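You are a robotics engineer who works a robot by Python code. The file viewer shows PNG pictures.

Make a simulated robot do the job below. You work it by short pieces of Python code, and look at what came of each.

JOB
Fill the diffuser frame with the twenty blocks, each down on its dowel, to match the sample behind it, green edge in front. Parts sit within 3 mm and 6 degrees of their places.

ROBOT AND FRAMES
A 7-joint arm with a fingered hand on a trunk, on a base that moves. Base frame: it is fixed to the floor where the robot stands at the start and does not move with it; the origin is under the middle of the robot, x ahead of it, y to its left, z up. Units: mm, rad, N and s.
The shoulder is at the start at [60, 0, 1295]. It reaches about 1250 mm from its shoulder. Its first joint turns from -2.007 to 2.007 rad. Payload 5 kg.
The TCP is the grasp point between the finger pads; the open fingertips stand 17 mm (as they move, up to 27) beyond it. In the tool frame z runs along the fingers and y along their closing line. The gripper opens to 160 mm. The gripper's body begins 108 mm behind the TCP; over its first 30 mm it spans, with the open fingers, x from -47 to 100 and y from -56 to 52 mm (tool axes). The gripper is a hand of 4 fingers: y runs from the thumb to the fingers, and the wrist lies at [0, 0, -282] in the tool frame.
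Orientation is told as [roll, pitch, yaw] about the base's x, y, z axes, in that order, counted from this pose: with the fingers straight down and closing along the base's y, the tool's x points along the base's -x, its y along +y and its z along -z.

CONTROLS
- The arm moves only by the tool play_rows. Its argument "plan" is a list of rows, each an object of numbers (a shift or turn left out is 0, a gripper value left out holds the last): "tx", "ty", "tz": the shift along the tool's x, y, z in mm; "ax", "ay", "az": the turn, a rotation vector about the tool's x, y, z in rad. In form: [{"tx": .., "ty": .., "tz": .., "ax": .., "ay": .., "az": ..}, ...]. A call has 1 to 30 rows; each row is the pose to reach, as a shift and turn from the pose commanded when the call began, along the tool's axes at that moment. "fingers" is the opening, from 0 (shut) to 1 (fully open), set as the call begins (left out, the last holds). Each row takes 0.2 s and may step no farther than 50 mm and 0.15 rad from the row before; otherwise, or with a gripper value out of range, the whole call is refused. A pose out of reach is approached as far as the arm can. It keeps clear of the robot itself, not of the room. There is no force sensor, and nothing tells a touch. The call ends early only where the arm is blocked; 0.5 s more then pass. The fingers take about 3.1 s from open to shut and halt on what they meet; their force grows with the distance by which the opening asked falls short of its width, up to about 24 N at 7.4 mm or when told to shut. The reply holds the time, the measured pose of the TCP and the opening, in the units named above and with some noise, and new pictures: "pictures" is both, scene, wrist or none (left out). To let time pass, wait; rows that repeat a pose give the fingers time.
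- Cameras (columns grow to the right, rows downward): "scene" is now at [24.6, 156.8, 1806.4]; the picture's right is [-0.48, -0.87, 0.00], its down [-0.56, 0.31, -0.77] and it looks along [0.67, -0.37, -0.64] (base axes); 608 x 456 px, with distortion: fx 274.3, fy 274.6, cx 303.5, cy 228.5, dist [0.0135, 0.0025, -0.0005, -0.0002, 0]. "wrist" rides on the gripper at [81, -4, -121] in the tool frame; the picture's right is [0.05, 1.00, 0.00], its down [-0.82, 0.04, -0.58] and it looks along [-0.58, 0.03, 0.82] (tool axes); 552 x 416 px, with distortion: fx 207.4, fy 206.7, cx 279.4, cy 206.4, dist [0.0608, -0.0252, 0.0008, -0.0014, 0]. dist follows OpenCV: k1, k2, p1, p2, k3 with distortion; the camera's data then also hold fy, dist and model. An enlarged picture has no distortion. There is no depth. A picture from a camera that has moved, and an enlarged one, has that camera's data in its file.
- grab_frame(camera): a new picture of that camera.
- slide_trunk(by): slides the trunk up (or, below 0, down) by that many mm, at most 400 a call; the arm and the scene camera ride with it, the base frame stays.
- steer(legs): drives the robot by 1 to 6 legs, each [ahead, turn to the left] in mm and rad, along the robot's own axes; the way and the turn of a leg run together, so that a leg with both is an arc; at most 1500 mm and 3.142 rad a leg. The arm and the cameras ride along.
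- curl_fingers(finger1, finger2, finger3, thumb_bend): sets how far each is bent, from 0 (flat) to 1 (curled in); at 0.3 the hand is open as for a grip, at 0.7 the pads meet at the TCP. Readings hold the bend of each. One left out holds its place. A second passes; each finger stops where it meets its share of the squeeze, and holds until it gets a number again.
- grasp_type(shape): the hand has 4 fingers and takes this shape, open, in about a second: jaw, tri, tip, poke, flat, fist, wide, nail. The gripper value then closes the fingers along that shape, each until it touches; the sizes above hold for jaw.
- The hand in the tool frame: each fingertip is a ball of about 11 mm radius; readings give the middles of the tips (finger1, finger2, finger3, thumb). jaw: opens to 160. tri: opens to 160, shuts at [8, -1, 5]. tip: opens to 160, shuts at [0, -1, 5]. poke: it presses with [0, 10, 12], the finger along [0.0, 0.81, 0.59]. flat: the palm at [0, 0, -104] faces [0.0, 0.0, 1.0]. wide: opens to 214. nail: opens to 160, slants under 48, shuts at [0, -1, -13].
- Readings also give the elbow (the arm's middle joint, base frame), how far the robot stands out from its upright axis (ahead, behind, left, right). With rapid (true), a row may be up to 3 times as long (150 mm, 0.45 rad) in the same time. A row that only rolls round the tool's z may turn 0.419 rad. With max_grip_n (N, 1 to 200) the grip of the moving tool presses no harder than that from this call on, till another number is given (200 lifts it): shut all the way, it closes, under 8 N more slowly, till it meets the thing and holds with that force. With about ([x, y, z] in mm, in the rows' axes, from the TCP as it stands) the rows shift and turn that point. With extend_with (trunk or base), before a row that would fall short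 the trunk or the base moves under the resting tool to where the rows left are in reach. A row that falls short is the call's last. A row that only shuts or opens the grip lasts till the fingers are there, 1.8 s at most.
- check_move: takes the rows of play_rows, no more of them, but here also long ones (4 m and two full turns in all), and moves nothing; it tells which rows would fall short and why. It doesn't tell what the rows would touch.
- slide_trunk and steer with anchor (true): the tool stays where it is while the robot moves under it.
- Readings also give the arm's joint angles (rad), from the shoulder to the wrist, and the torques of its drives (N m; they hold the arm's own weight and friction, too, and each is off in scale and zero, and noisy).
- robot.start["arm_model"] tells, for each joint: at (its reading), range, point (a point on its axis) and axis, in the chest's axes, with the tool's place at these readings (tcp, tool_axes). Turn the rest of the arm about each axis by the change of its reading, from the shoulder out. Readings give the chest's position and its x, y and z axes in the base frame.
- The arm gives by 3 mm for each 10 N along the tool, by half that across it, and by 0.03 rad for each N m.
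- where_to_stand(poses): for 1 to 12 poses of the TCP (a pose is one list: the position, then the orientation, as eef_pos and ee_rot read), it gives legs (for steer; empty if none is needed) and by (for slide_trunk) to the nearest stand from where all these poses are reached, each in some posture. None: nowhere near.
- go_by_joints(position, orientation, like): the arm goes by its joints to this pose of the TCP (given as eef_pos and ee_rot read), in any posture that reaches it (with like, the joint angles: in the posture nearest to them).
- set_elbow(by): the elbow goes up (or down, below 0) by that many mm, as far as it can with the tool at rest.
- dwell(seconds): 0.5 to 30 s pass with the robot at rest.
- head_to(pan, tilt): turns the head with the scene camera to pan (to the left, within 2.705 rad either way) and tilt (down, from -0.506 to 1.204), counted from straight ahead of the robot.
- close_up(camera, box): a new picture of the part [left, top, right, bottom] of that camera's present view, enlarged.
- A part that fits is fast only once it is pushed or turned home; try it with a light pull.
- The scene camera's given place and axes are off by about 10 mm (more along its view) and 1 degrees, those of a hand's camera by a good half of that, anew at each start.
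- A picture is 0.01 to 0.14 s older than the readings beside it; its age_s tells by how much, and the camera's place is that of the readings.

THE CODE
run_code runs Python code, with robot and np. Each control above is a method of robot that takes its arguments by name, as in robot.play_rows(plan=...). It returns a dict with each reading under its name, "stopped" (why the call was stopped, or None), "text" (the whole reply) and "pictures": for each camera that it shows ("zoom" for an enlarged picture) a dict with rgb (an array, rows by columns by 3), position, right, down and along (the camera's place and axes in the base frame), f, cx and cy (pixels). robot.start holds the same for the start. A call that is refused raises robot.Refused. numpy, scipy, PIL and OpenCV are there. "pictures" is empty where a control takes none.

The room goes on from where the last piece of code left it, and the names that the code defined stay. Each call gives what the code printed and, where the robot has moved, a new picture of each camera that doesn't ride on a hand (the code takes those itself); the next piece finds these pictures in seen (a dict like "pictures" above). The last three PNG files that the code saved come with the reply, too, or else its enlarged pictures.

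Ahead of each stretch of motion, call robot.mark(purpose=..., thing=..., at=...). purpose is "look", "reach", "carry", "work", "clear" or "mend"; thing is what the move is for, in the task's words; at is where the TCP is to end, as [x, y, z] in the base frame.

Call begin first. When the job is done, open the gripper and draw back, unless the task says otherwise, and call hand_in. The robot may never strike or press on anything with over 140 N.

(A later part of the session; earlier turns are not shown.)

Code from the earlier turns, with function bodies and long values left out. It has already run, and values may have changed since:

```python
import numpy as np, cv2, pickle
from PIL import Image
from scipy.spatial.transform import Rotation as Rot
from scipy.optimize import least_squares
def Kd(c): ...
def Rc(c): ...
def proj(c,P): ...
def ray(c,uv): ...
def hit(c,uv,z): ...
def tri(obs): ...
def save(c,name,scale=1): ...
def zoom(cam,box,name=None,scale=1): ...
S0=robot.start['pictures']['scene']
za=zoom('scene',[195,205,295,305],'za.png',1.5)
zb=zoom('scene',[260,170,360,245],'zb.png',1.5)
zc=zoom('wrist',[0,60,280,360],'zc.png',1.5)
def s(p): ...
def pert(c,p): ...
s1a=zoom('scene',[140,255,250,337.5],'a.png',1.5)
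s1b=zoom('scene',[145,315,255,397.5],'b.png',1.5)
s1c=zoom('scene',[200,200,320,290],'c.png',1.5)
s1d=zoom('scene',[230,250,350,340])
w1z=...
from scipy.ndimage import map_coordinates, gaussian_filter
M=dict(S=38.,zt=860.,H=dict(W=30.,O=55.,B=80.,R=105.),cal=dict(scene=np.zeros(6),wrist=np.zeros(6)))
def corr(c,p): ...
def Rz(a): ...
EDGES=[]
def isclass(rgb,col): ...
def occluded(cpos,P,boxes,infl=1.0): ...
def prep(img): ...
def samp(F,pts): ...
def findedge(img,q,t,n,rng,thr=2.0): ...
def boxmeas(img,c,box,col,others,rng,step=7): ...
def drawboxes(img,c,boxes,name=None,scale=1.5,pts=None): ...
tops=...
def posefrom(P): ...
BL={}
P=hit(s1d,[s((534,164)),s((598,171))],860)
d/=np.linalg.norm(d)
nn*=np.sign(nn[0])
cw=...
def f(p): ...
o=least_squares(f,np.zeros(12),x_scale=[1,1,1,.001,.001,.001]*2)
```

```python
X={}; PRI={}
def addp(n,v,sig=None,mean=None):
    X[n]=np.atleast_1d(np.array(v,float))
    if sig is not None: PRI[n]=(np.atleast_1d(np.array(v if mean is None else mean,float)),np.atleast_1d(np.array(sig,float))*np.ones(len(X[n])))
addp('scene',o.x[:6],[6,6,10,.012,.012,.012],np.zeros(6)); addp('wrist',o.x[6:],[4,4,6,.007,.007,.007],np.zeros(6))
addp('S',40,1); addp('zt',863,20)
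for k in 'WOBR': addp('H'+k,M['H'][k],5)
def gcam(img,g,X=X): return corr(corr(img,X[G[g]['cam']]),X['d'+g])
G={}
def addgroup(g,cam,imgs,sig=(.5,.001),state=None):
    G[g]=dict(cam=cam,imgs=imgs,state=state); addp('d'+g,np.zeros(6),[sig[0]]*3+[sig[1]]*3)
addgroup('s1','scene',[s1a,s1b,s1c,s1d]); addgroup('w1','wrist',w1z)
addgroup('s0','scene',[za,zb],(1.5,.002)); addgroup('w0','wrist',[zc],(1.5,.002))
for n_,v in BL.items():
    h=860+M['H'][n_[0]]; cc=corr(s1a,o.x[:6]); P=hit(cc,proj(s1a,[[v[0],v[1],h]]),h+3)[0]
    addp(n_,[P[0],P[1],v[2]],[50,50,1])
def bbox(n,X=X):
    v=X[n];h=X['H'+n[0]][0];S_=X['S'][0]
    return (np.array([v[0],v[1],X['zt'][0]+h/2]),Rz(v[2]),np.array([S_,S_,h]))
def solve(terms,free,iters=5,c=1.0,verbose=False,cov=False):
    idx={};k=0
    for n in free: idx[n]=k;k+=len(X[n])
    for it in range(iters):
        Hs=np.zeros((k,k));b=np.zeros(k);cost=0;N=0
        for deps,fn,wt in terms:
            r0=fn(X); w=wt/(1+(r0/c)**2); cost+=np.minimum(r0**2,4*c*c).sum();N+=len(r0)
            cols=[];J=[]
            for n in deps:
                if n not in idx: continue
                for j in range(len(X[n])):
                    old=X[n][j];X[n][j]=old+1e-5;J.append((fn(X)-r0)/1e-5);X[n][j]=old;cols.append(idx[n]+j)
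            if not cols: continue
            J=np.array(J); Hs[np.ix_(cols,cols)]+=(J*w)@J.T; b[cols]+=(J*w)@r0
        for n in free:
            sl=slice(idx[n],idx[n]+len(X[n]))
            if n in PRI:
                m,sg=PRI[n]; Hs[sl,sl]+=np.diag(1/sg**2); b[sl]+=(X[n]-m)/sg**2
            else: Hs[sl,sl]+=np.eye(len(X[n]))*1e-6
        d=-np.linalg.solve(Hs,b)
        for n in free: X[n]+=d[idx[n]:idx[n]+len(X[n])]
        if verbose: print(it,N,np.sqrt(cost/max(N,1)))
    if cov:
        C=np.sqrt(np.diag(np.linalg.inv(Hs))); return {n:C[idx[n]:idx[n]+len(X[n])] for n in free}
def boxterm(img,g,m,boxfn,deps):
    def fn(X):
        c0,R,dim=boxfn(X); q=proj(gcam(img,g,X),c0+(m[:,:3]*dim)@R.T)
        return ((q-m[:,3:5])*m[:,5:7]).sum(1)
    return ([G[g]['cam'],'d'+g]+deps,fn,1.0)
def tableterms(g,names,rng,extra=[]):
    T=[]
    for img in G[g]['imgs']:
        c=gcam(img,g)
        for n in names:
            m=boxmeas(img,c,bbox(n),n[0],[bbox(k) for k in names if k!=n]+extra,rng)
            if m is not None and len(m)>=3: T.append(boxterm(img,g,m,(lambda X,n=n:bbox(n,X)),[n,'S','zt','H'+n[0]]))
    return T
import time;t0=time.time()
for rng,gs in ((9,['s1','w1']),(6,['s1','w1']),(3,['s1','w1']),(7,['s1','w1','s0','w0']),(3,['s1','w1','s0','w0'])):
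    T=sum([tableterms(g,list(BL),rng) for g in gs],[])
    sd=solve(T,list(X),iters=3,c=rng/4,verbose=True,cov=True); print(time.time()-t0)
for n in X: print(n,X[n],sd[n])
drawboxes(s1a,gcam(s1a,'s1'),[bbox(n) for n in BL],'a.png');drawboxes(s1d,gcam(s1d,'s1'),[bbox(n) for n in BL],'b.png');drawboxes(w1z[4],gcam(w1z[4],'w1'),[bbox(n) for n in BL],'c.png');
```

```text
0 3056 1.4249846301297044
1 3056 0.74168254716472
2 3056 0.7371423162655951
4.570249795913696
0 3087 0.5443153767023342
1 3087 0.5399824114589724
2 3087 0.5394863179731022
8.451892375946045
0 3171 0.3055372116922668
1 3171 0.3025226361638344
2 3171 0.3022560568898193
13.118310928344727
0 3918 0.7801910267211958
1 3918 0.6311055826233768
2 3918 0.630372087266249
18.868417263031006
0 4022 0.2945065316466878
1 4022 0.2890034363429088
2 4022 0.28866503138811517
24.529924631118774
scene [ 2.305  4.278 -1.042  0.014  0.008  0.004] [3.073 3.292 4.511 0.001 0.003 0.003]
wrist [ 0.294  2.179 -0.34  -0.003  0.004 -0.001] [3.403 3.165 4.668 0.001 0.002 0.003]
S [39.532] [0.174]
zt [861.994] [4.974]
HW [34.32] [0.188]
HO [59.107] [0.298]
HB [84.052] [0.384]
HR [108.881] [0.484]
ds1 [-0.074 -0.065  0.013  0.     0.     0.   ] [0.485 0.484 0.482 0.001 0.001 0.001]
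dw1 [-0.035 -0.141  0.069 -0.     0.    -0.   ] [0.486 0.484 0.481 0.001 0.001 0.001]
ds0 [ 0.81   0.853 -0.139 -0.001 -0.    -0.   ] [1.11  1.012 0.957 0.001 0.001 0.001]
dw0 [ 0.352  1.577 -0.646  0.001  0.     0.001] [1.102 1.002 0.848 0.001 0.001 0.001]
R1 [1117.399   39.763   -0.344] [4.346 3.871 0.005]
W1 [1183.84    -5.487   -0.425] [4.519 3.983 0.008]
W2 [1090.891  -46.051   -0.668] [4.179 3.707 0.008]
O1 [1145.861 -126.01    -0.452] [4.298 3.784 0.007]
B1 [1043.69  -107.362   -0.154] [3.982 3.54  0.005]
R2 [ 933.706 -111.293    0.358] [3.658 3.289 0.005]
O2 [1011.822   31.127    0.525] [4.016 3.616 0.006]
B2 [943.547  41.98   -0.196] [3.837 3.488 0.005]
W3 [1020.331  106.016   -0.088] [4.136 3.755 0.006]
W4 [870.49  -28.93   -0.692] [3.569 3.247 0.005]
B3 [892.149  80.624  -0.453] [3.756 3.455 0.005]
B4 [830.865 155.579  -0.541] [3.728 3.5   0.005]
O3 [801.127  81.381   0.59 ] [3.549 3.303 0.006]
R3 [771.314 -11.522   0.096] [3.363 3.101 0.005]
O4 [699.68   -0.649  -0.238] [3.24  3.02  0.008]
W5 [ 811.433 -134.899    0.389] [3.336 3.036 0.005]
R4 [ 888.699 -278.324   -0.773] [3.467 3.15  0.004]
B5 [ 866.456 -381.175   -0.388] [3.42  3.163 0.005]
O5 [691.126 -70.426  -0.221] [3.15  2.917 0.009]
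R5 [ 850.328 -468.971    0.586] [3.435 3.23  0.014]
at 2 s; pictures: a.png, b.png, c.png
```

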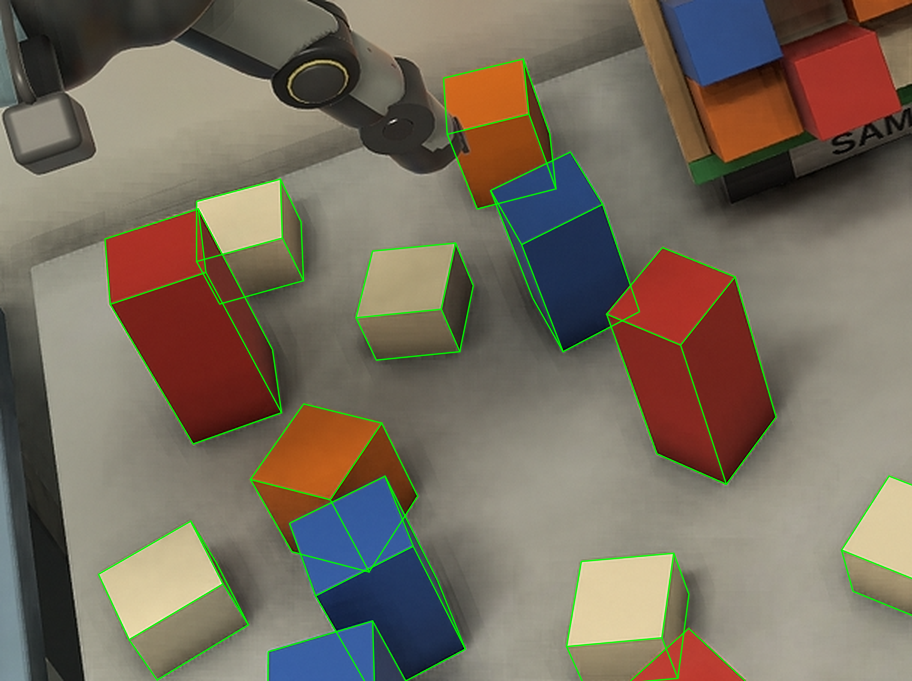

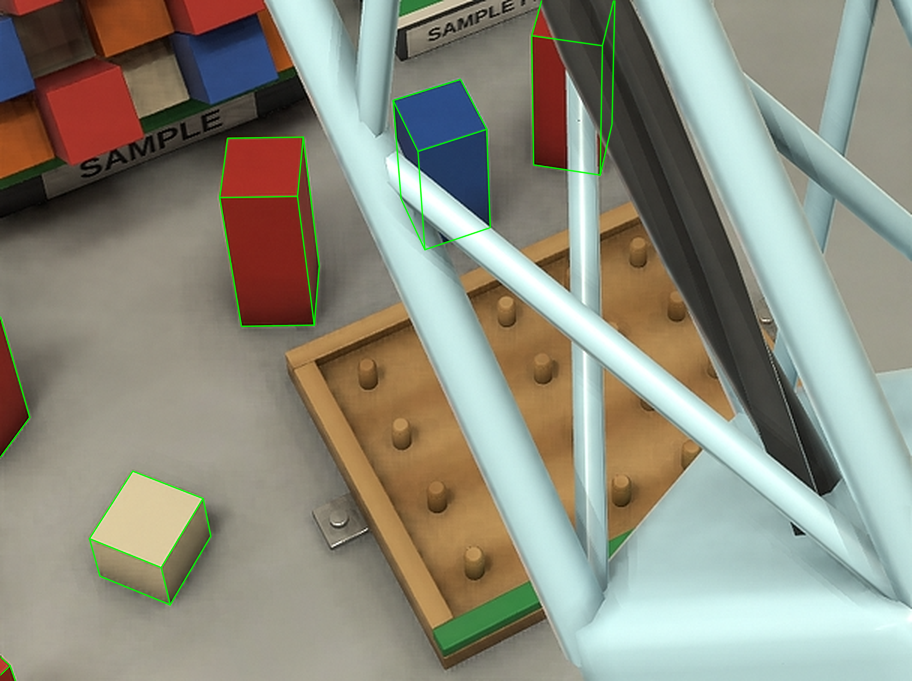

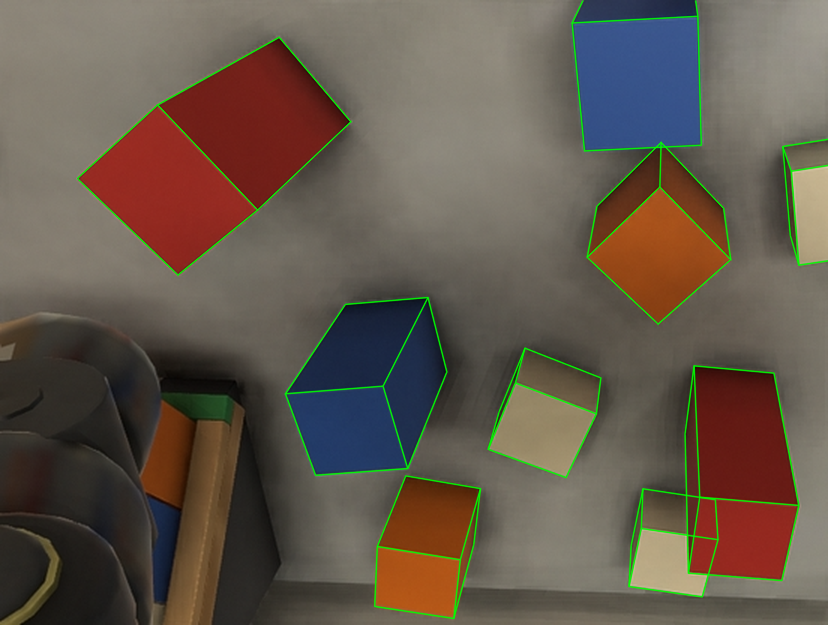

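```python
robot.mark(purpose='reach',thing='first white block',at=[811,-135,900])
r=robot.curl_fingers(finger1=1.0,finger2=0.54,finger3=1.0,thumb_bend=0.54)
print(r['text']); R2=r
w=robot.grab_frame(camera='wrist')['pictures']['wrist']; save(w,'a.png',1.5)
h1=zoom('scene',[100,225,210,320],'b.png',1.5)
print(w['position'],w['along'],h1['position'])
```

```text
t: 3.3
eef_pos: [952.4, 50.0, 1148.5]
ee_rot: [-0.002, 0.0, -0.295]
width: 111.3
shape: fingers
bend: [0.51, 0.44, 0.51, 0.35]
fingertips: [[30.0, 44.5, 13.4], [0.8, 60.8, 11.3], [-29.9, 44.8, 14.3], [0.3, -76.9, 8.0]]
joint angles: [-0.051, 0.623, 0.536, 1.71, -0.386, 0.915, -0.827]
joint torques: [0.59, -49.51, 7.01, -14.6, 0.13, 0.14, -0.25]
elbow: [596.1, -104.0, 1678.9]
trunk travel left (down, up): [-650.0, 340.0]
robot x, y, heading: [219.1, -31.7, -0.294]
stands out: [746.0, 310.0, 374.0, 350.0]
chest position: [220.1, -31.6, 1294.5]
chest axes: [[0.9573, -0.2892, -0.0001], [0.2892, 0.9573, -0.0002], [0.0001, 0.0001, 1.0]]
head pan, tilt: [-0.506, 0.7]
[ 873.9   69.3 1269. ] [ 0.561 -0.138 -0.816] [ 288.7  110.8 1806.4]
at 3 s; pictures: scene, a.png, b.png
```

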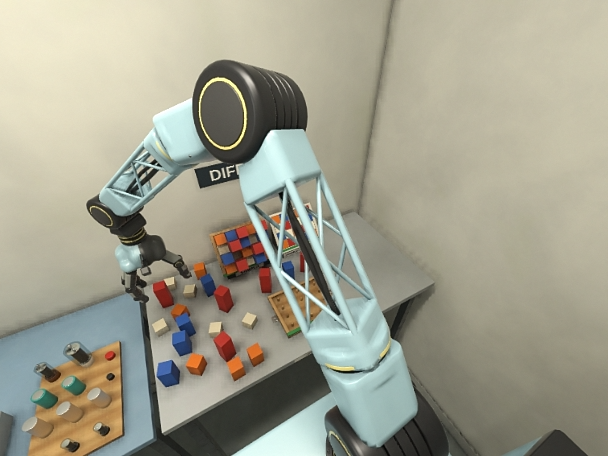

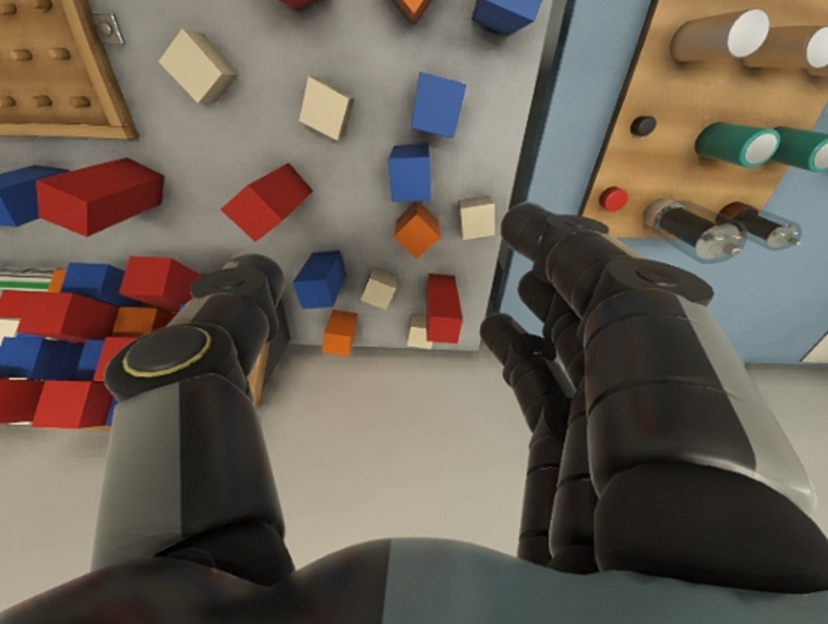

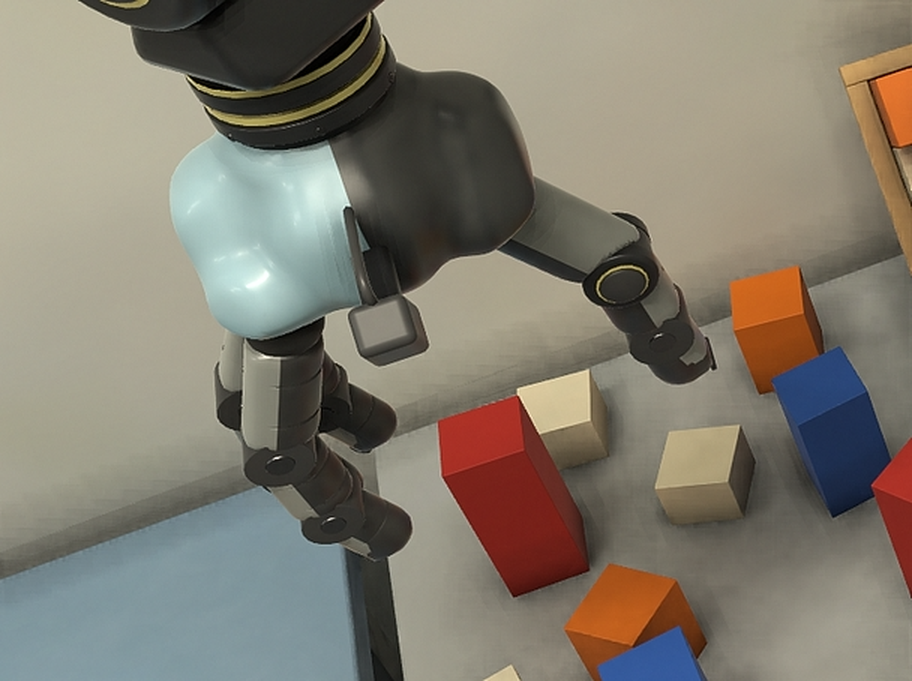

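```python
r=robot.dwell(seconds=2.0)
print(r['text']); R3=r
w=robot.grab_frame(camera='wrist')['pictures']['wrist']; save(w,'a.png',1.5)
h1=zoom('scene',[100,225,210,320],'b.png',1.5)
print(w['position'],w['along'],h1['position'],r['joint angles'])
```

```text
t: 5.3
eef_pos: [952.5, 49.9, 1148.4]
ee_rot: [-0.002, 0.0, -0.295]
width: 27.6
shape: fingers
bend: [0.84, 0.54, 0.84, 0.54]
fingertips: [[29.9, -19.5, -14.7], [-0.3, 42.6, 6.2], [-30.2, -20.2, -14.8], [0.0, -44.0, 3.5]]
joint angles: [-0.051, 0.623, 0.536, 1.71, -0.386, 0.915, -0.827]
joint torques: [0.57, -49.19, 7.3, -14.42, 0.11, 0.15, -0.27]
elbow: [596.1, -104.0, 1678.9]
trunk travel left (down, up): [-650.0, 340.0]
robot x, y, heading: [219.2, -31.7, -0.294]
stands out: [746.0, 310.0, 374.0, 350.0]
chest position: [220.1, -31.6, 1294.5]
chest axes: [[0.9573, -0.2892, -0.0001], [0.2892, 0.9573, -0.0002], [0.0001, 0.0001, 1.0]]
head pan, tilt: [-0.506, 0.7]
[ 873.9   69.3 1269. ] [ 0.561 -0.138 -0.816] [ 288.8  110.8 1806.4] [-0.051, 0.623, 0.536, 1.71, -0.386, 0.915, -0.827]
at 5 s; pictures: scene, a.png, b.png
```

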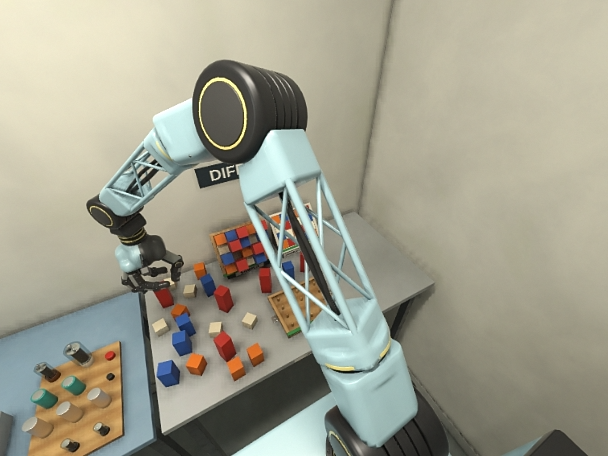

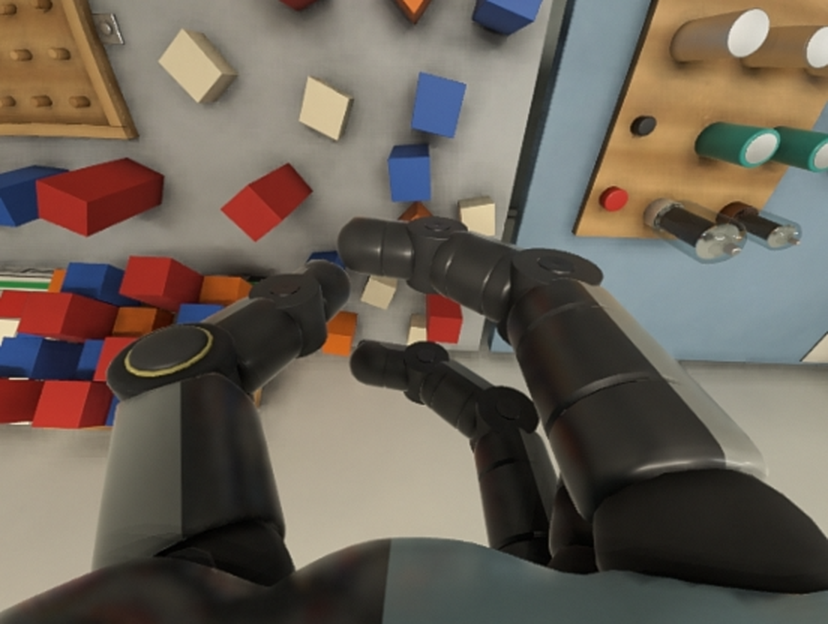

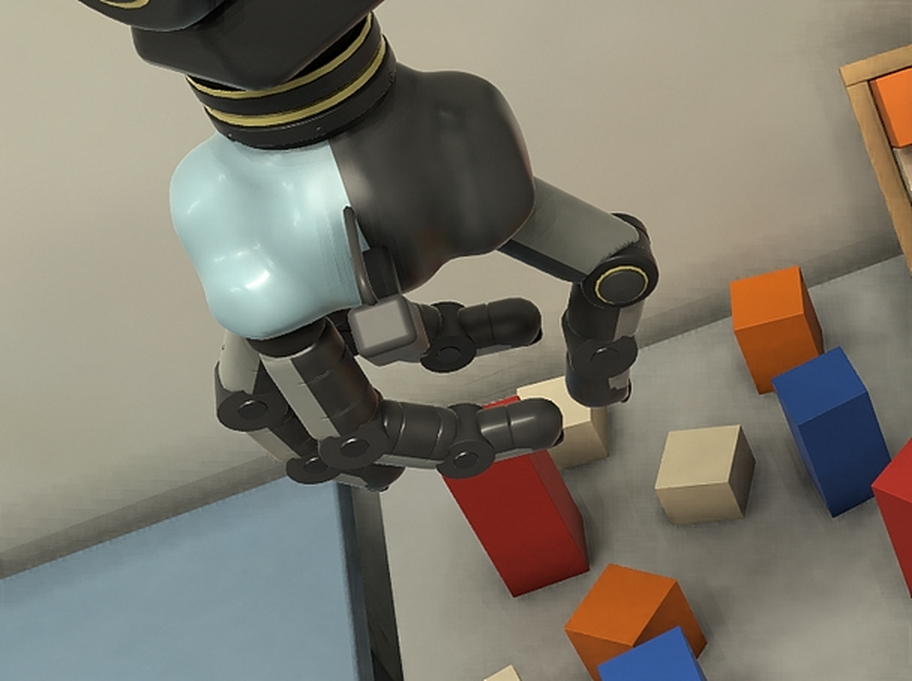

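```python
R0=np.diag([-1.,1,-1])
def Rtool(rpy): return Rot.from_euler('xyz',rpy).as_matrix()@R0
w3z=[zoom('wrist',b) for b in ([0,0,184,139],[92,0,276,139],[184,0,368,139],[0,0,100,75],[0,35,100,110])]
W3_=w
addgroup('w3','wrist',w3z)
s3=[zoom('scene',b) for b in ([140,255,250,337.5],[145,315,255,397.5],[230,250,350,340])]
addgroup('s3','scene',s3)
TT={}
for rng in (4,3):
    for g in ('w3','s3'): TT[g]=tableterms(g,list(BL),rng)
    solve(TT['w3']+TT['s3'],['dw3','ds3'],iters=3,c=.7)
for g in('w1','w3','s1','s3'):
    c=gcam(G[g]['imgs'][0],g);print(g,X['d'+g],c['position'],c['along'])
Rt=Rtool(R3['ee_rot']);pt=np.array(R3['eef_pos'])
cw_=gcam(W3_,'w3');cs_=gcam(h1,'s3')
for n,u,v in (('thMP',(168,347),(621,284)),('thIP',(277,291),(598,352)),('f1PIP',(552,265),(348,447)),('f1DIP',(437,227),(464,458)),('f1tip',(367,245),(536,422)),('f3tip',(374,363),(518,321)),('thtip',(323,285),(603,380))):
    P,e=tri([(cw_,s(u)),(cs_,s(v))]);print(n,(P-pt)@Rt,e[0])
def onx(c,uv,x):
    v=ray(c,[s(uv)])[0]@Rt;o_=(c['position']-pt)@Rt;return o_+v*(x-o_[0])/v[0]
print('f2',onx(cs_,(246,410),14),onx(cs_,(311,466),12),onx(cs_,(378,468),0))
print('base f1',onx(cs_,(293,338),30),'thumb base',onx(cs_,(520,212),0))
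print(((cw_['position']-pt)@Rt))
save(w3z[3],'a.png',1.5);save(w3z[4],'b.png',1.5)
```

```text
w1 [-0.035 -0.141  0.069 -0.     0.    -0.   ] [ 876.928   68.892 1270.395] [ 0.556 -0.142 -0.819]
w3 [ 0.391  0.335 -0.117 -0.001  0.002  0.   ] [ 875.802   69.539 1270.824] [ 0.557 -0.142 -0.818]
s1 [-0.074 -0.065  0.013  0.     0.     0.   ] [ 285.858  111.154 1803.742] [ 0.532 -0.536 -0.655]
s3 [-0.108  0.11  -0.233  0.     0.     0.   ] [ 284.573  111.99  1803.869] [ 0.533 -0.537 -0.655]
thMP [ 16.567 -69.675 -56.6  ] 0.2171704484659857
thIP [ 17.328 -51.694 -26.14 ] 0.20606761088378736
f1PIP [ 40.997  35.647 -45.155] 1.2645269909719004
f1DIP [ 41.665   4.2   -19.656] 0.18931703903983085
f1tip [ 30.53  -21.464 -12.911] 0.5076858457294446
f3tip [-37.908 -21.498  -5.502] 0.1724349060692417
thtip [ -0.239 -46.401   8.073] 0.05031078391212071
f2 [ 14.     66.263 -56.361] [ 12.     59.105 -14.548] [ 0.    42.922 11.52 ]
base f1 [ 30.     35.696 -97.539] thumb base [  0.    -45.733 -95.427]
[  79.095   -3.754 -122.416]
at 5 s; pictures: a.png, b.png
```

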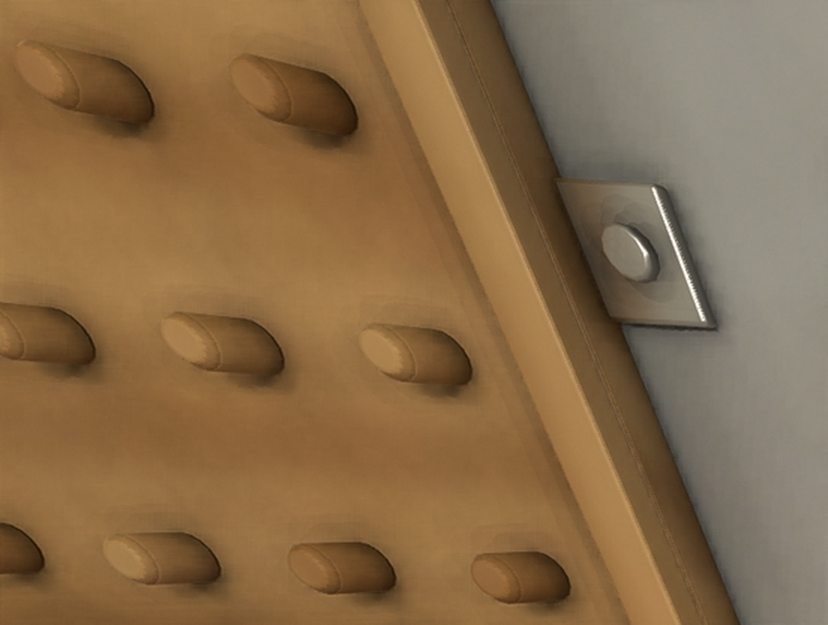

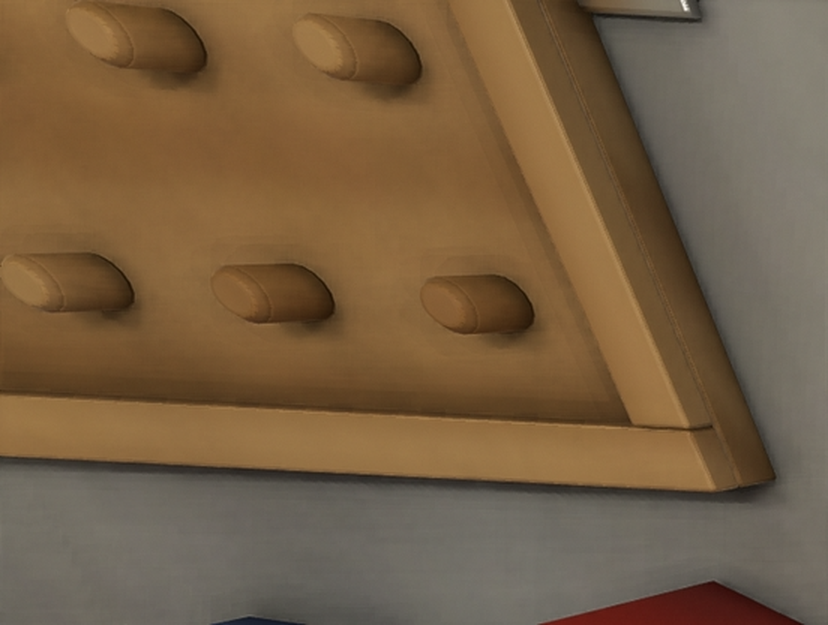

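```python
ca=gcam(s1d,'s1');cb=gcam(w3z[3],'w3');cc=gcam(w3z[4],'w3')
D={}
for n,u,c_,v in (('c0r3',(367,364),cb,(490,576)),('c0r2',(400,424),cb,(378,348)),('c0r1',(436,487),cb,(250,83)),('c2r3',(506,302),cb,(121,557)),('c2r2',(543,360),cb,(0,330)),
   ('rimtop corner',(286,352),cc,(716,491)),('bottom corner',(290,376),cc,(775,480)),('inner',(316,363),cc,(631,426))):
    P,e=tri([(ca,s(u)),(c_,s(v))]);D[n]=P;print(n,P,e[0])
zd=np.mean([D[k][2] for k in('c0r3','c0r2','c0r1','c2r3')])
uv=[(367,364),(400,424),(436,487),(474,553),(506,302),(543,360),(622,481),(638,243),(676,297)];ij=[(0,3),(0,2),(0,1),(0,0),(2,3),(2,2),(2,0),(4,3),(4,2)]
P=hit(ca,[s(p) for p in uv],zd)[:,:2]
A=np.array([[i-2,j-1.5,1] for i,j in ij]);co=np.linalg.lstsq(A,P,rcond=None)[0];print(co,np.linalg.norm(co[:2],axis=1),np.arctan2(co[1,1],co[1,0]),np.arctan2(co[0,0],-co[0,1]),np.abs(A@co-P).max())
def zat(c,uv,xy):
    v=ray(c,[s(uv)])[0];t=(xy[:2]-c['position'][:2])@v[:2]/(v[:2]@v[:2]);return (c['position']+v*t)[2]
print('floor',zat(cb,(546,579),D['c0r3']),zat(cb,(443,358),D['c0r2']),'cyl top',zat(cb,(498,577),D['c0r3']),'plate top',zat(cc,(738,486),D['rimtop corner']))
print('dia',np.linalg.norm(np.diff(hit(cb,[s((420,324)),s((420,383))],zd-8),axis=0)))
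cs=gcam(s1a,'s1');print('table back',hit(cs,[s((31,267)),s((640,48))],X['zt'][0]))
wz=zoom('wrist',[190,190,370,326],'a.png',1.5)
sz=zoom('scene',[340,150,420,260],'b.png',1.5)
```

```text
c0r3 [ 805.557 -270.8    888.797] 0.3089980712712887
c0r2 [ 766.435 -258.682  889.634] 0.0675792813510179
c0r1 [ 727.453 -247.408  889.308] 0.030478560658547104
c2r3 [ 782.139 -348.699  889.482] 0.05471483065561701
c2r2 [ 743.527 -337.855  886.322] 0.3633629062416057
rimtop corner [ 846.724 -249.634  879.829] 0.17840799101630414
bottom corner [ 846.247 -250.029  859.932] 0.7462071132120265
inner [ 831.423 -257.505  879.124] 0.8255829687806461
[[ -11.702  -38.976]
 [  39.136  -11.564]
 [ 723.468 -331.259]] [40.694 40.809] -0.28730108011643657 -0.2916666706097507 0.727835581218983
floor 874.0930985839427 874.781622382112 cyl top 886.5206729427714 plate top 872.8862011437442
dia 11.92957375906947
table back [[1263.126   77.536  861.994]
 [1173.685 -219.802  861.994]]
at 5 s; pictures: a.png, b.png
```

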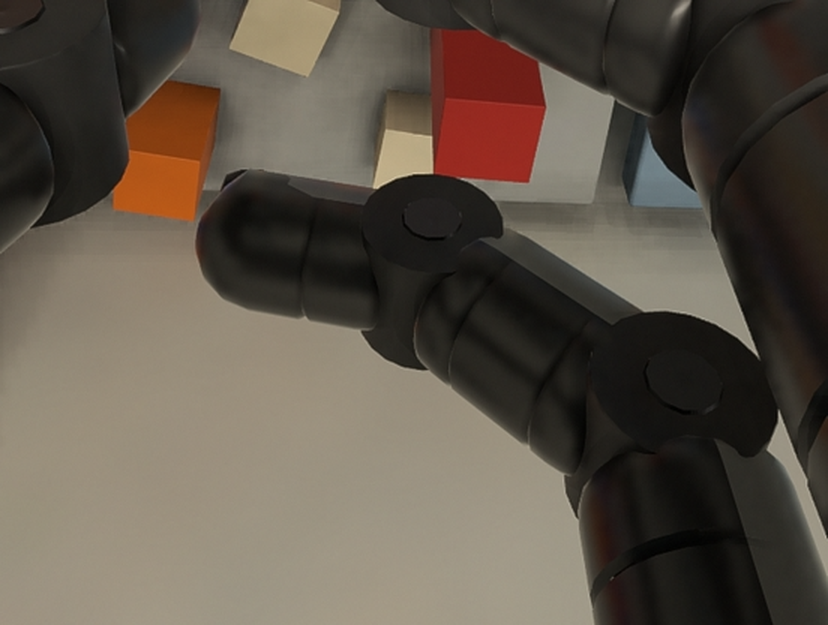

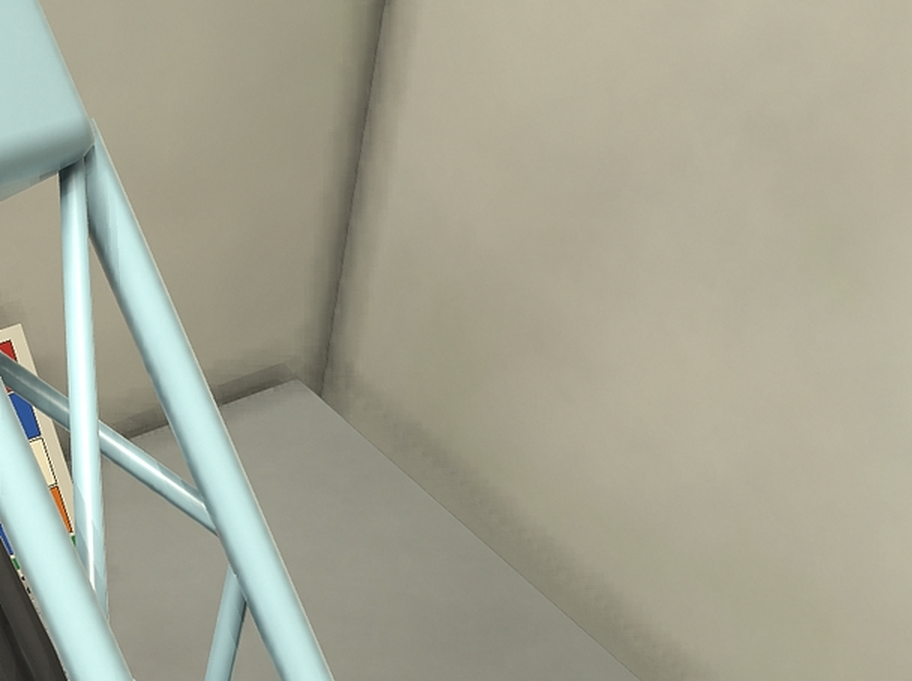

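```python
def plane2d(c,uvs):
    v=ray(c,uvs); d=v[:,:2]/np.linalg.norm(v[:,:2],axis=1)[:,None]; print(d); return c['position'][:2],d.mean(0)
p1,d1=plane2d(gcam(sz,'s3'),[s((385,0)),s((322,395))]); p0,d0=plane2d(gcam(S0,'s0'),[(456,0),(400,198)])
t=np.linalg.solve(np.c_[d1,-d0],p0-p1);corner=p1+d1*t[0];print(corner)
TH=-0.289; V=np.array([np.cos(TH),np.sin(TH)]);U=np.array([np.sin(TH),-np.cos(TH)]);C0=co[2].copy()
def uvw(p): return np.array([(p[:2]-C0)@U,(p[:2]-C0)@V])
print('room corner',uvw(corner),'table back',uvw(np.array([1263.1,77.5])),uvw(np.array([1173.7,-219.8])),'table corner',uvw(hit(gcam(sz,'s3'),[s((298,379))],862)[0]))
for n in BL: print(n,uvw(X[n]),np.degrees((X[n][2]-TH+np.pi/4)%(np.pi/2)-np.pi/4))
# sample extent
for n,u,v in(('sample FL green',(177,567),None),):pass
print(uvw(hit(gcam(s1c,'s1'),[s((217,600))],862)[0]),uvw(hit(gcam(s1c,'s1'),[s((627,439))],862)[0]))
print('green corner',[ (uvw(P),P[2],e) for P,e in [tri([(gcam(s1a,'s1'),s((688,165))),(gcam(w1z[4],'w1'),s((232,420)))])]])
print('shoulder',uvw(np.array([220.1+57.4,-31.6-17.4])))
import PIL.ImageDraw as ID
def topview(name,names,extra=None):
    im=Image.new('RGB',(1100,860),(200,200,200));d=ID.Draw(im)
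    f=lambda p:(float((uvw(p)[0]+560)*1.4),float((430-uvw(p)[1])*1.4))
    for n in names:
        c0,R,dim=bbox(n);pp=[f(c0+R@(np.array([a,b,0])*dim)) for a,b in((.5,.5),(.5,-.5),(-.5,-.5),(-.5,.5))]
        d.polygon(pp,fill=dict(W='ivory',O='orange',B='royalblue',R='red')[n[0]]);d.text(f(c0),n,fill='black')
    for i in range(5):
        for j in range(4):
            x,y=f(C0+U*(i-2)*41+V*(j-1.5)*41);d.ellipse([x-8,y-8,x+8,y+8],fill='brown')
    if extra: extra(d,f)
    im.save(name)
topview('a.png',BL)
```

```text
[[ 0.51  -0.86 ]
 [ 0.509 -0.861]]
[[ 0.623 -0.782]
 [ 0.624 -0.782]]
[  947.419 -1007.753]
room corner [584.614 407.461] table back [-545.599  400.759] [-235.15   399.796] table corner [545.566 399.054]
R1 [-467.903  271.856] -3.1600075926584363
W1 [-443.465  348.438] -7.791993344008347
W2 [-378.094  270.904] -21.708776081367432
O1 [-317.117  346.381] -9.329525826983323
B1 [-305.874  243.133] 7.710682587599116
R2 [-270.761  138.83 ] 37.09091151321945
O2 [-429.537  173.118] -43.338023906446566
B2 [-420.482  104.581] 5.344172969245733
W3 [-503.745  159.931] 11.530073031205394
W4 [-331.691   54.763] -23.111862516706424
B3 [-442.875   44.302] -9.375427944092339
B4 [-497.256  -35.803] -14.44138022978751
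O3 [-417.66   -43.161] -39.62781823050662
R3 [-320.113  -45.262] 22.068078222460368
O4 [-310.12  -117.023] 2.910070051998609
W5 [-213.287   28.356] 38.83587004337858
R4 [-97.83  143.292] -27.705966637316983
B5 [  7.095 151.284] -5.6847023070959715
O5 [-240.799 -105.337] 3.9212083425331223
R5 [ 95.846 160.846] -39.866862738719696
[-222.936  269.942] [ 35.426 269.984]
green corner [(array([-238.661,  266.172]), np.float64(905.1276569968596), [np.float64(0.25606070094037475), np.float64(0.25606070094047345)])]
shoulder [-143.456 -507.915]
at 5 s; pictures: a.png
```

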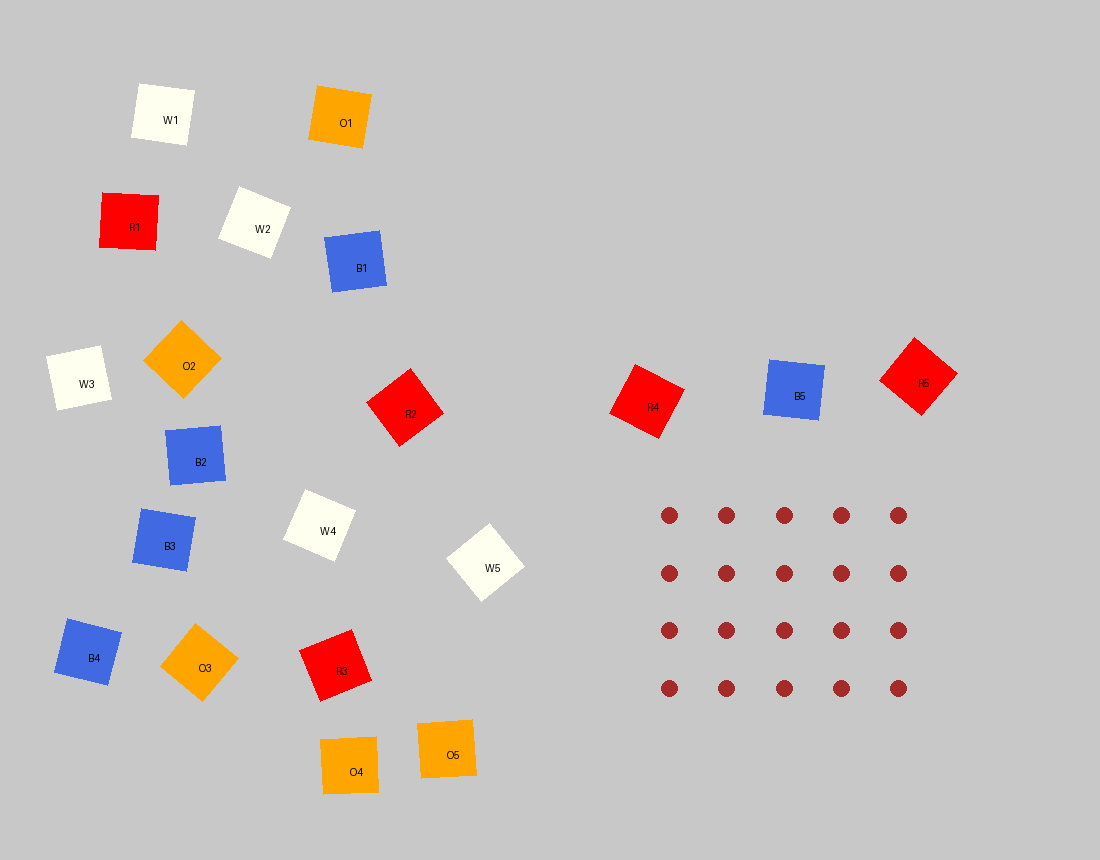

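```python
def chain(pts,rads,step=5):
    out=[]
    for a,b,ra,rb in zip(pts[:-1],pts[1:],rads[:-1],rads[1:]):
        a=np.array(a,float);b=np.array(b,float);n=max(2,int(np.linalg.norm(b-a)/step))
        for t in np.linspace(0,1,n): out.append(np.r_[a+(b-a)*t,ra+(rb-ra)*t])
    return np.array(out)
IDLE=[(36,-100),(25,-48),(-8,-25),(-30,-30)]
def hand(yt=38.):
    d=yt-43.
    f2=chain([(0,36,-100),(0,66+.45*d,-56),(0,58+.8*d,-17),(0,43+d,6.2)],[16,16,13.5,11])
    th=chain([(0,-40,-100),(0,-70-.45*d,-57),(0,-53-.8*d,-24),(0,-44-d,3.7)],[18,18,16,11])
    idl=[chain([(x,y,z) for y,z in IDLE],[15,15,13,11]) for x in(30,-30)]
    palm=np.array([(x,y,z,22) for x in(-28,0,28) for y in(-34,0,32) for z in(-128,-150)])
    cam=np.array([(x,y,z,12) for x in(70,90) for y in(-12,4) for z in(-120,-135)])
    wr=chain([(0,0,-170),(0,0,-230),(0,0,-282)],[45,55,68],15)
    return np.concatenate([f2,th]+idl+[palm,cam,wr])
def sdbox(P,box):
    c0,R,dim=box;q=np.abs((P-c0)@R)-dim/2
    return np.linalg.norm(np.maximum(q,0),axis=-1)+np.minimum(q.max(-1),0)
def tb(u0,u1,v0,v1,z0,z1):
    c=C0+U*(u0+u1)/2+V*(v0+v1)/2; return (np.r_[c,(z0+z1)/2],Rz(TH),np.array([v1-v0,u1-u0,z1-z0],float))
FIX={'wall':tb(-900,700,405,600,0,2500),'sample':tb(-242,0,205,405,860,1090),'card':tb(15,260,255,405,860,1030)}
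def Rgrip(yaw,tilt=0.): return Rz(yaw)@Rot.from_euler('y',-tilt).as_matrix()@R0
def clear(p,R,obs,Hd):
    P=p+Hd[:,:3]@R.T; ds={n:(sdbox(P,b)-Hd[:,3]).min() for n,b in obs.items()}
    n=min(ds,key=ds.get);return ds[n],n
DEP=dict(W=6.,O=9.,B=9.,R=9.)
def grip_pose(n,k,tilt=0.):
    yaw=TH+(X[n][2]-TH+np.pi/4)%(np.pi/2)-np.pi/4+k*np.pi/2; R=Rgrip(yaw,tilt)
    top=np.r_[X[n][:2],X['zt'][0]+X['H'+n[0]][0]-DEP[n[0]]]
    return top-R@np.array([0,-.7,5.]),R,yaw
Hd=hand(37)
for col,gone in (('W',''),('O','W'),('B','WO'),('R','WOB')):
    for n in sorted(BL):
        if n[0]!=col: continue
        obs={k:bbox(k) for k in BL if k!=n and k[0] not in gone};obs.update(FIX)
        out=[]
        for k in(0,1,-1):
            for tl in(0,.14):
                p,R,yaw=grip_pose(n,k,tl);d,who=clear(p,R,obs,Hd);out.append('%4.0f/%2.0f:%5.1f %-6s'%(np.degrees(yaw-TH),np.degrees(tl),d,who))
        print(n,' '.join(out))
```

```text
W1   -8/ 0:-11.5 wall     -8/ 8:  4.0 R1       82/ 0:-27.4 wall     82/ 8:-26.2 wall    -98/ 0:-23.0 R1      -98/ 8:-25.6 R1    
W2  -22/ 0:-21.7 B1      -22/ 8:-18.2 B1       68/ 0:  5.8 O1       68/ 8:  2.7 O1     -112/ 0:  4.4 O1     -112/ 8:  7.9 O1    
W3   12/ 0:-14.1 O2       12/ 8:-12.4 O2      102/ 0:  4.7 O2      102/ 8:  0.2 O2      -78/ 0:  5.2 O2      -78/ 8: 11.0 O2    
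W4  -23/ 0: -3.9 B2      -23/ 8:  0.2 B2       67/ 0:  3.7 R2       67/ 8: -0.6 R2     -113/ 0:  8.0 R2     -113/ 8: 12.2 R2    
W5   39/ 0: 29.6 R3       39/ 8: 32.1 R3      129/ 0: 18.6 R2      129/ 8: 18.2 R2      -51/ 0: 23.2 R2      -51/ 8: 18.9 R3    
O1   -9/ 0: -9.5 wall     -9/ 8: -7.2 sample   81/ 0:-27.5 sample   81/ 8:-45.9 sample  -99/ 0:-20.5 wall    -99/ 8:-21.9 wall  
O2  -43/ 0: -3.4 B2      -43/ 8: -6.5 B2       47/ 0:  5.7 B2       47/ 8: -1.1 B2     -133/ 0: -3.5 B2     -133/ 8:  1.3 B2    
O3  -40/ 0:  4.6 B4      -40/ 8: -0.4 B4       50/ 0: 12.5 B3       50/ 8: 16.7 R3     -130/ 0:  8.6 B4     -130/ 8:  4.4 B4    
O4    3/ 0: -3.6 O5        3/ 8: -3.6 O5       93/ 0:-23.7 R3       93/ 8:-21.4 R3      -87/ 0:-22.5 R3      -87/ 8:-24.7 R3    
O5    4/ 0: -7.8 O4        4/ 8: -7.8 O4       94/ 0: 16.0 O4       94/ 8: 21.9 O4      -86/ 0: 16.1 O4      -86/ 8: 10.2 O4    
B1    8/ 0:-20.1 sample    8/ 8:-21.3 sample   98/ 0:-37.9 sample   98/ 8:-53.7 sample  -82/ 0:  9.7 sample  -82/ 8: 22.0 R2    
B2    5/ 0: 14.5 B3        5/ 8:  9.2 B3       95/ 0: -7.9 B3       95/ 8: -6.7 B3      -85/ 0: -6.8 B3      -85/ 8: -7.5 B3    
B3   -9/ 0: 10.7 B2       -9/ 8: 16.2 B2       81/ 0:-12.6 B2       81/ 8:-12.3 B2      -99/ 0:-13.8 B2      -99/ 8:-13.5 B2    
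B4  -14/ 0: 32.5 B3      -14/ 8: 38.3 B3       76/ 0: 16.9 B3       76/ 8: 15.5 B3     -104/ 0: 11.7 B3     -104/ 8: 13.5 B3    
B5   -6/ 0: -1.2 R5       -6/ 8:  3.0 R5       84/ 0: -5.5 sample   84/ 8: -2.3 sample  -96/ 0: -3.6 sample  -96/ 8:-14.6 sample
R1   -3/ 0: 65.1 wall     -3/ 8: 94.5 wall     87/ 0: 48.6 wall     87/ 8: 49.1 wall    -93/ 0: 53.2 wall    -93/ 8: 52.8 wall  
R2   37/ 0:  8.0 sample   37/ 8: 14.9 sample  127/ 0: -9.1 sample  127/ 8:-19.1 sample  -53/ 0: 13.3 sample  -53/ 8: 26.7 sample
R3   22/ 0:113.0 R2       22/ 8:118.0 R2      112/ 0:111.2 R2      112/ 8:104.5 R2      -68/ 0:111.6 R2      -68/ 8:114.8 R2    
R4  -28/ 0:  0.3 sample  -28/ 8: 15.0 sample   62/ 0:-15.3 sample   62/ 8:-11.2 sample -118/ 0:-11.0 sample -118/ 8:-14.9 sample
R5  -40/ 0: 30.8 sample  -40/ 8: 26.4 sample   50/ 0: 25.0 card     50/ 8: 30.6 card   -130/ 0:  7.5 sample -130/ 8: -6.8 sample
at 5 s; pictures: none, as the robot has not moved
```

```python
from scipy.spatial.transform import Slerp
CMD=dict(p=np.array([952.5,49.8,1148.2]),R=Rtool([0,0,-0.294]))
LOG=[]
def smooth(t): t=np.clip(t,0,1); return t*t*(3-2*t)
def mkpath(pts,R1,rad=40,turn=(0.,1.),vmax=46,acc=14,vend=5,slow_end=0,slow_start=0,vslow=10,p0=None,Ra=None):
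    """pts: way points after the present pose; corners rounded; the turn runs between two shares of the way"""
    p0=CMD['p'] if p0 is None else p0; Ra=CMD['R'] if Ra is None else Ra
    pts=[np.array(p0,float)]+[np.array(p,float) for p in pts]; rads=np.ones(len(pts))*rad if np.isscalar(rad) else np.r_[0,rad,0]
    D=[pts[0]]
    def line(a,b):
        n=max(2,int(np.linalg.norm(b-a)/1.0)+1)
        for t in np.linspace(0,1,n)[1:]: D.append(a+(b-a)*t)
    for i in range(1,len(pts)-1):
        a,b,c=pts[i-1:i+2]; la=np.linalg.norm(b-D[-1]);lb=np.linalg.norm(c-b)
        ra=min(rads[i],la);rb=min(rads[i],lb*(0.5 if i<len(pts)-2 else 1))
        A=b+(D[-1]-b)/max(la,1e-9)*ra;B=b+(c-b)/lb*rb; line(D[-1],A)
        for t in np.linspace(0,1,int(ra+rb)+2)[1:]: D.append((1-t)**2*A+2*t*(1-t)*b+t*t*B)
    line(D[-1],pts[-1]); D=np.array(D); ds=np.linalg.norm(np.diff(D,axis=0),axis=1); D=D[np.r_[True,ds>1e-6]]
    if len(D)<3: D=np.linspace(pts[0],pts[-1]+1e-4,5)
    ds=np.linalg.norm(np.diff(D,axis=0),axis=1); S_=np.r_[0,np.cumsum(ds)];L=S_[-1]
    rv=Rot.from_matrix(R1@Ra.T).as_rotvec(); ang=np.linalg.norm(rv)
    s0,s1=(turn[0]*L,turn[1]*L) if max(turn)<=1 and min(turn)>=0 else (turn[0],L+turn[1])
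    u=np.clip((S_-s0)/(s1-s0),0,1); fr=0.6*u+0.4*smooth(u)
    v=np.full(len(S_),float(vmax)); dth=np.abs(np.gradient(fr*ang,S_)); v=np.minimum(v,0.14/np.maximum(dth,1e-9))
    T=np.diff(D,axis=0)/ds[:,None]; kap=np.r_[0,np.linalg.norm(np.diff(T,axis=0),axis=1)/((ds[1:]+ds[:-1])/2),0]
    v=np.minimum(v,np.sqrt(1.5*acc/np.maximum(kap,1e-9)))
    v[S_>L-slow_end]=np.minimum(v[S_>L-slow_end],vslow); v[S_<slow_start]=np.minimum(v[S_<slow_start],vslow)
    v[0]=min(v[0],vend);v[-1]=min(v[-1],vend)
    for i in range(1,len(v)): v[i]=min(v[i],np.sqrt(v[i-1]**2+2*acc*ds[i-1]))
    for i in range(len(v)-2,-1,-1): v[i]=min(v[i],np.sqrt(v[i+1]**2+2*acc*ds[i]))
    t=np.r_[0,np.cumsum(ds/((v[1:]+v[:-1])/2))]; n=max(1,int(np.ceil(t[-1])))
    ss=np.interp(np.arange(1,n+1)*t[-1]/n,t,S_)
    return [(np.array([np.interp(x,S_,D[:,k]) for k in range(3)]),Rot.from_rotvec(rv*np.interp(x,S_,fr)).as_matrix()@Ra) for x in ss]
def torows(path):
    rows=[]
    for p,R in path:
        t=(p-CMD['p'])@CMD['R']; a=Rot.from_matrix(CMD['R'].T@R).as_rotvec()
        rows.append(dict(zip(('tx','ty','tz','ax','ay','az'),[round(float(x),5) for x in np.r_[t,a]])))
    return rows
def err(r): 
    return np.array(r['eef_pos'])-CMD['p'],Rot.from_matrix(Rtool(r['ee_rot'])@CMD['R'].T).as_rotvec()*1000
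def play(path,**kw):
    global LAST
    for i in range(0,len(path),30):
        part=path[i:i+30]; r=robot.play_rows(plan=torows(part),**kw); LAST=r
        CMD['p'],CMD['R']=part[-1][0].copy(),part[-1][1].copy(); LOG.append((CMD['p'].copy(),CMD['R'].copy(),{k:v for k,v in r.items() if k!='pictures'}))
        e=err(r); print('t',r['t'],'rows',len(part),'at',r['eef_pos'],'off',e[0].round(1),e[1].round(0),'stopped',r['stopped'])
        if r['stopped'] or np.abs(e[0]).max()>8: print(r['text']); raise RuntimeError('stopped')
    return r
def pathclear(path,obs,Hd,tau=0.2,p0=None,Ra=None):
    p=(CMD['p'] if p0 is None else p0).copy();R=CMD['R'] if Ra is None else Ra; pa,Ra=p.copy(),R; best=(1e9,None,None)
    for i,(pb,Rb) in enumerate(path+[path[-1]]*3):
        rv=Rot.from_matrix(Rb@Ra.T).as_rotvec()
        for f_ in(.25,.5,.75,1):
            pc=pa+(pb-pa)*f_;Rc_=Rot.from_rotvec(rv*f_).as_matrix()@Ra; k=1-np.exp(-.05/tau)
            p=p+(pc-p)*k;R=Rot.from_rotvec(Rot.from_matrix(Rc_@R.T).as_rotvec()*k).as_matrix()@R
            if f_ in(.5,1):
                for pp,RR in((p,R),(pc,Rc_)):
                    d,n=clear(pp,RR,obs,Hd)
                    if d<best[0]: best=(round(float(d),1),n,i)
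        pa,Ra=pb,Rb
    return best
p,R,yaw=grip_pose('W5',0)
ph=p+[0,0,40]
path=mkpath([ph+[0,0,90],ph],R,rad=70,turn=(0,.85))
obs={k:bbox(k) for k in BL};obs.update(FIX)
print(len(path),pathclear(path,obs,hand(43)),p)
print(robot.check_move(plan=torows(path))['text'])
robot.mark(purpose='reach',thing='white block',at=p.tolist())
r=play(path,pictures='wrist');print(r['text'])
save(r['pictures']['wrist'],'a.png',1.5)
```

```text
10 (29.6, 'W5', 9) [ 811.168 -134.251  895.314]
every row is in reach
fingertips at the last pose, as now bent (base frame): [[791.0, -165.0, 950.0], [795.0, -95.0, 929.0], [847.0, -143.0, 950.0], [828.0, -176.0, 931.0]]
t 7.8 rows 10 at [810.6, -136.6, 933.2] off [-0.6 -2.3 -2.1] [-3.  5.  1.] stopped None
t: 7.8
eef_pos: [810.6, -136.6, 933.2]
ee_rot: [-0.001, 0.006, 0.39]
width: 43.8
shape: fingers
bend: [0.98, 0.54, 0.98, 0.4]
fingertips: [[31.0, -25.1, -46.9], [-0.3, 42.6, 6.2], [-29.1, -26.1, -47.2], [0.3, -40.5, 0.5]]
joint angles: [0.222, 0.771, 0.422, 2.115, -0.789, 0.419, -1.422]
joint torques: [0.75, -47.56, 6.24, -5.76, 0.04, 0.09, -0.21]
elbow: [611.6, -219.4, 1627.7]
joints allow a turn about the tool's z of: [6.109, -1.92]
trunk travel left (down, up): [-650.0, 340.0]
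robot x, y, heading: [219.1, -31.7, -0.294]
stands out: [664.0, 310.0, 350.0, 350.0]
chest position: [220.2, -31.7, 1294.5]
chest axes: [[0.9572, -0.2893, -0.0002], [0.2893, 0.9572, -0.0001], [0.0002, 0.0001, 1.0]]
head pan, tilt: [-0.506, 0.7]
at 8 s; pictures: scene, a.png
```

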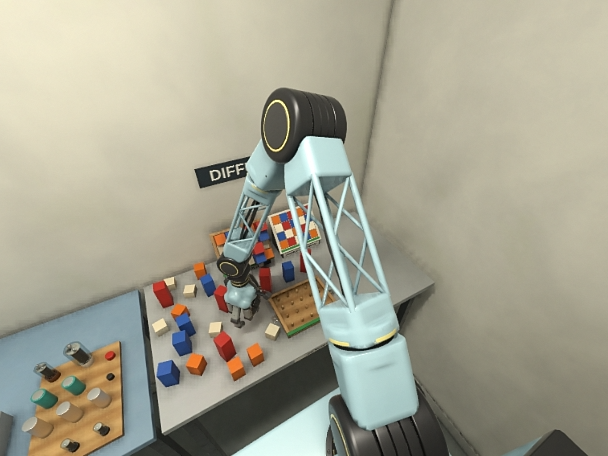

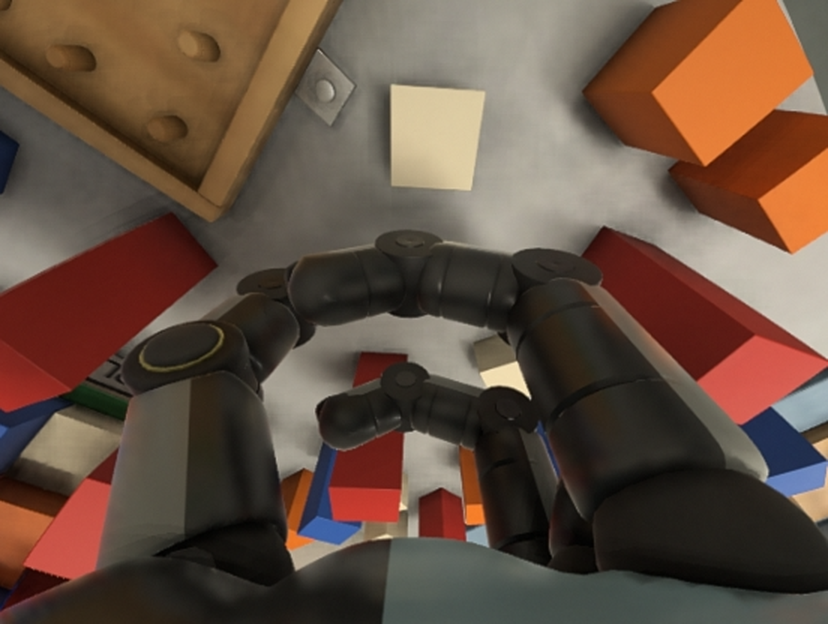

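```python
R4=r; W4_=r['pictures']['wrist']
print(W4_['position'],W4_['along'],W4_['age_s'])
addgroup('w4','wrist',[zoom('wrist',b) for b in ([200,20,384,159],[20,0,240,165],[360,0,552,170],[180,200,380,370],[0,130,200,290],[370,130,552,290])],(1,.002))
s4=[zoom('scene',b) for b in ([140,255,250,337.5],[145,315,255,397.5],[215,270,325,352.5],[255,265,345,345])]
addgroup('s4','scene',s4)
wn=robot.grab_frame(camera='wrist')['pictures']['wrist']
drawboxes(wn,gcam(wn,'w4'),[bbox(n) for n in BL],'a.png')
drawboxes(s4[2],gcam(s4[2],'s4'),[bbox(n) for n in BL],'b.png')
drawboxes(s4[1],gcam(s4[1],'s4'),[bbox(n) for n in BL],'c.png');
```

```text
[ 739.5 -171.3 1055.2] [ 0.519  0.246 -0.818] 0.046
at 8 s; pictures: a.png, b.png, c.png
```

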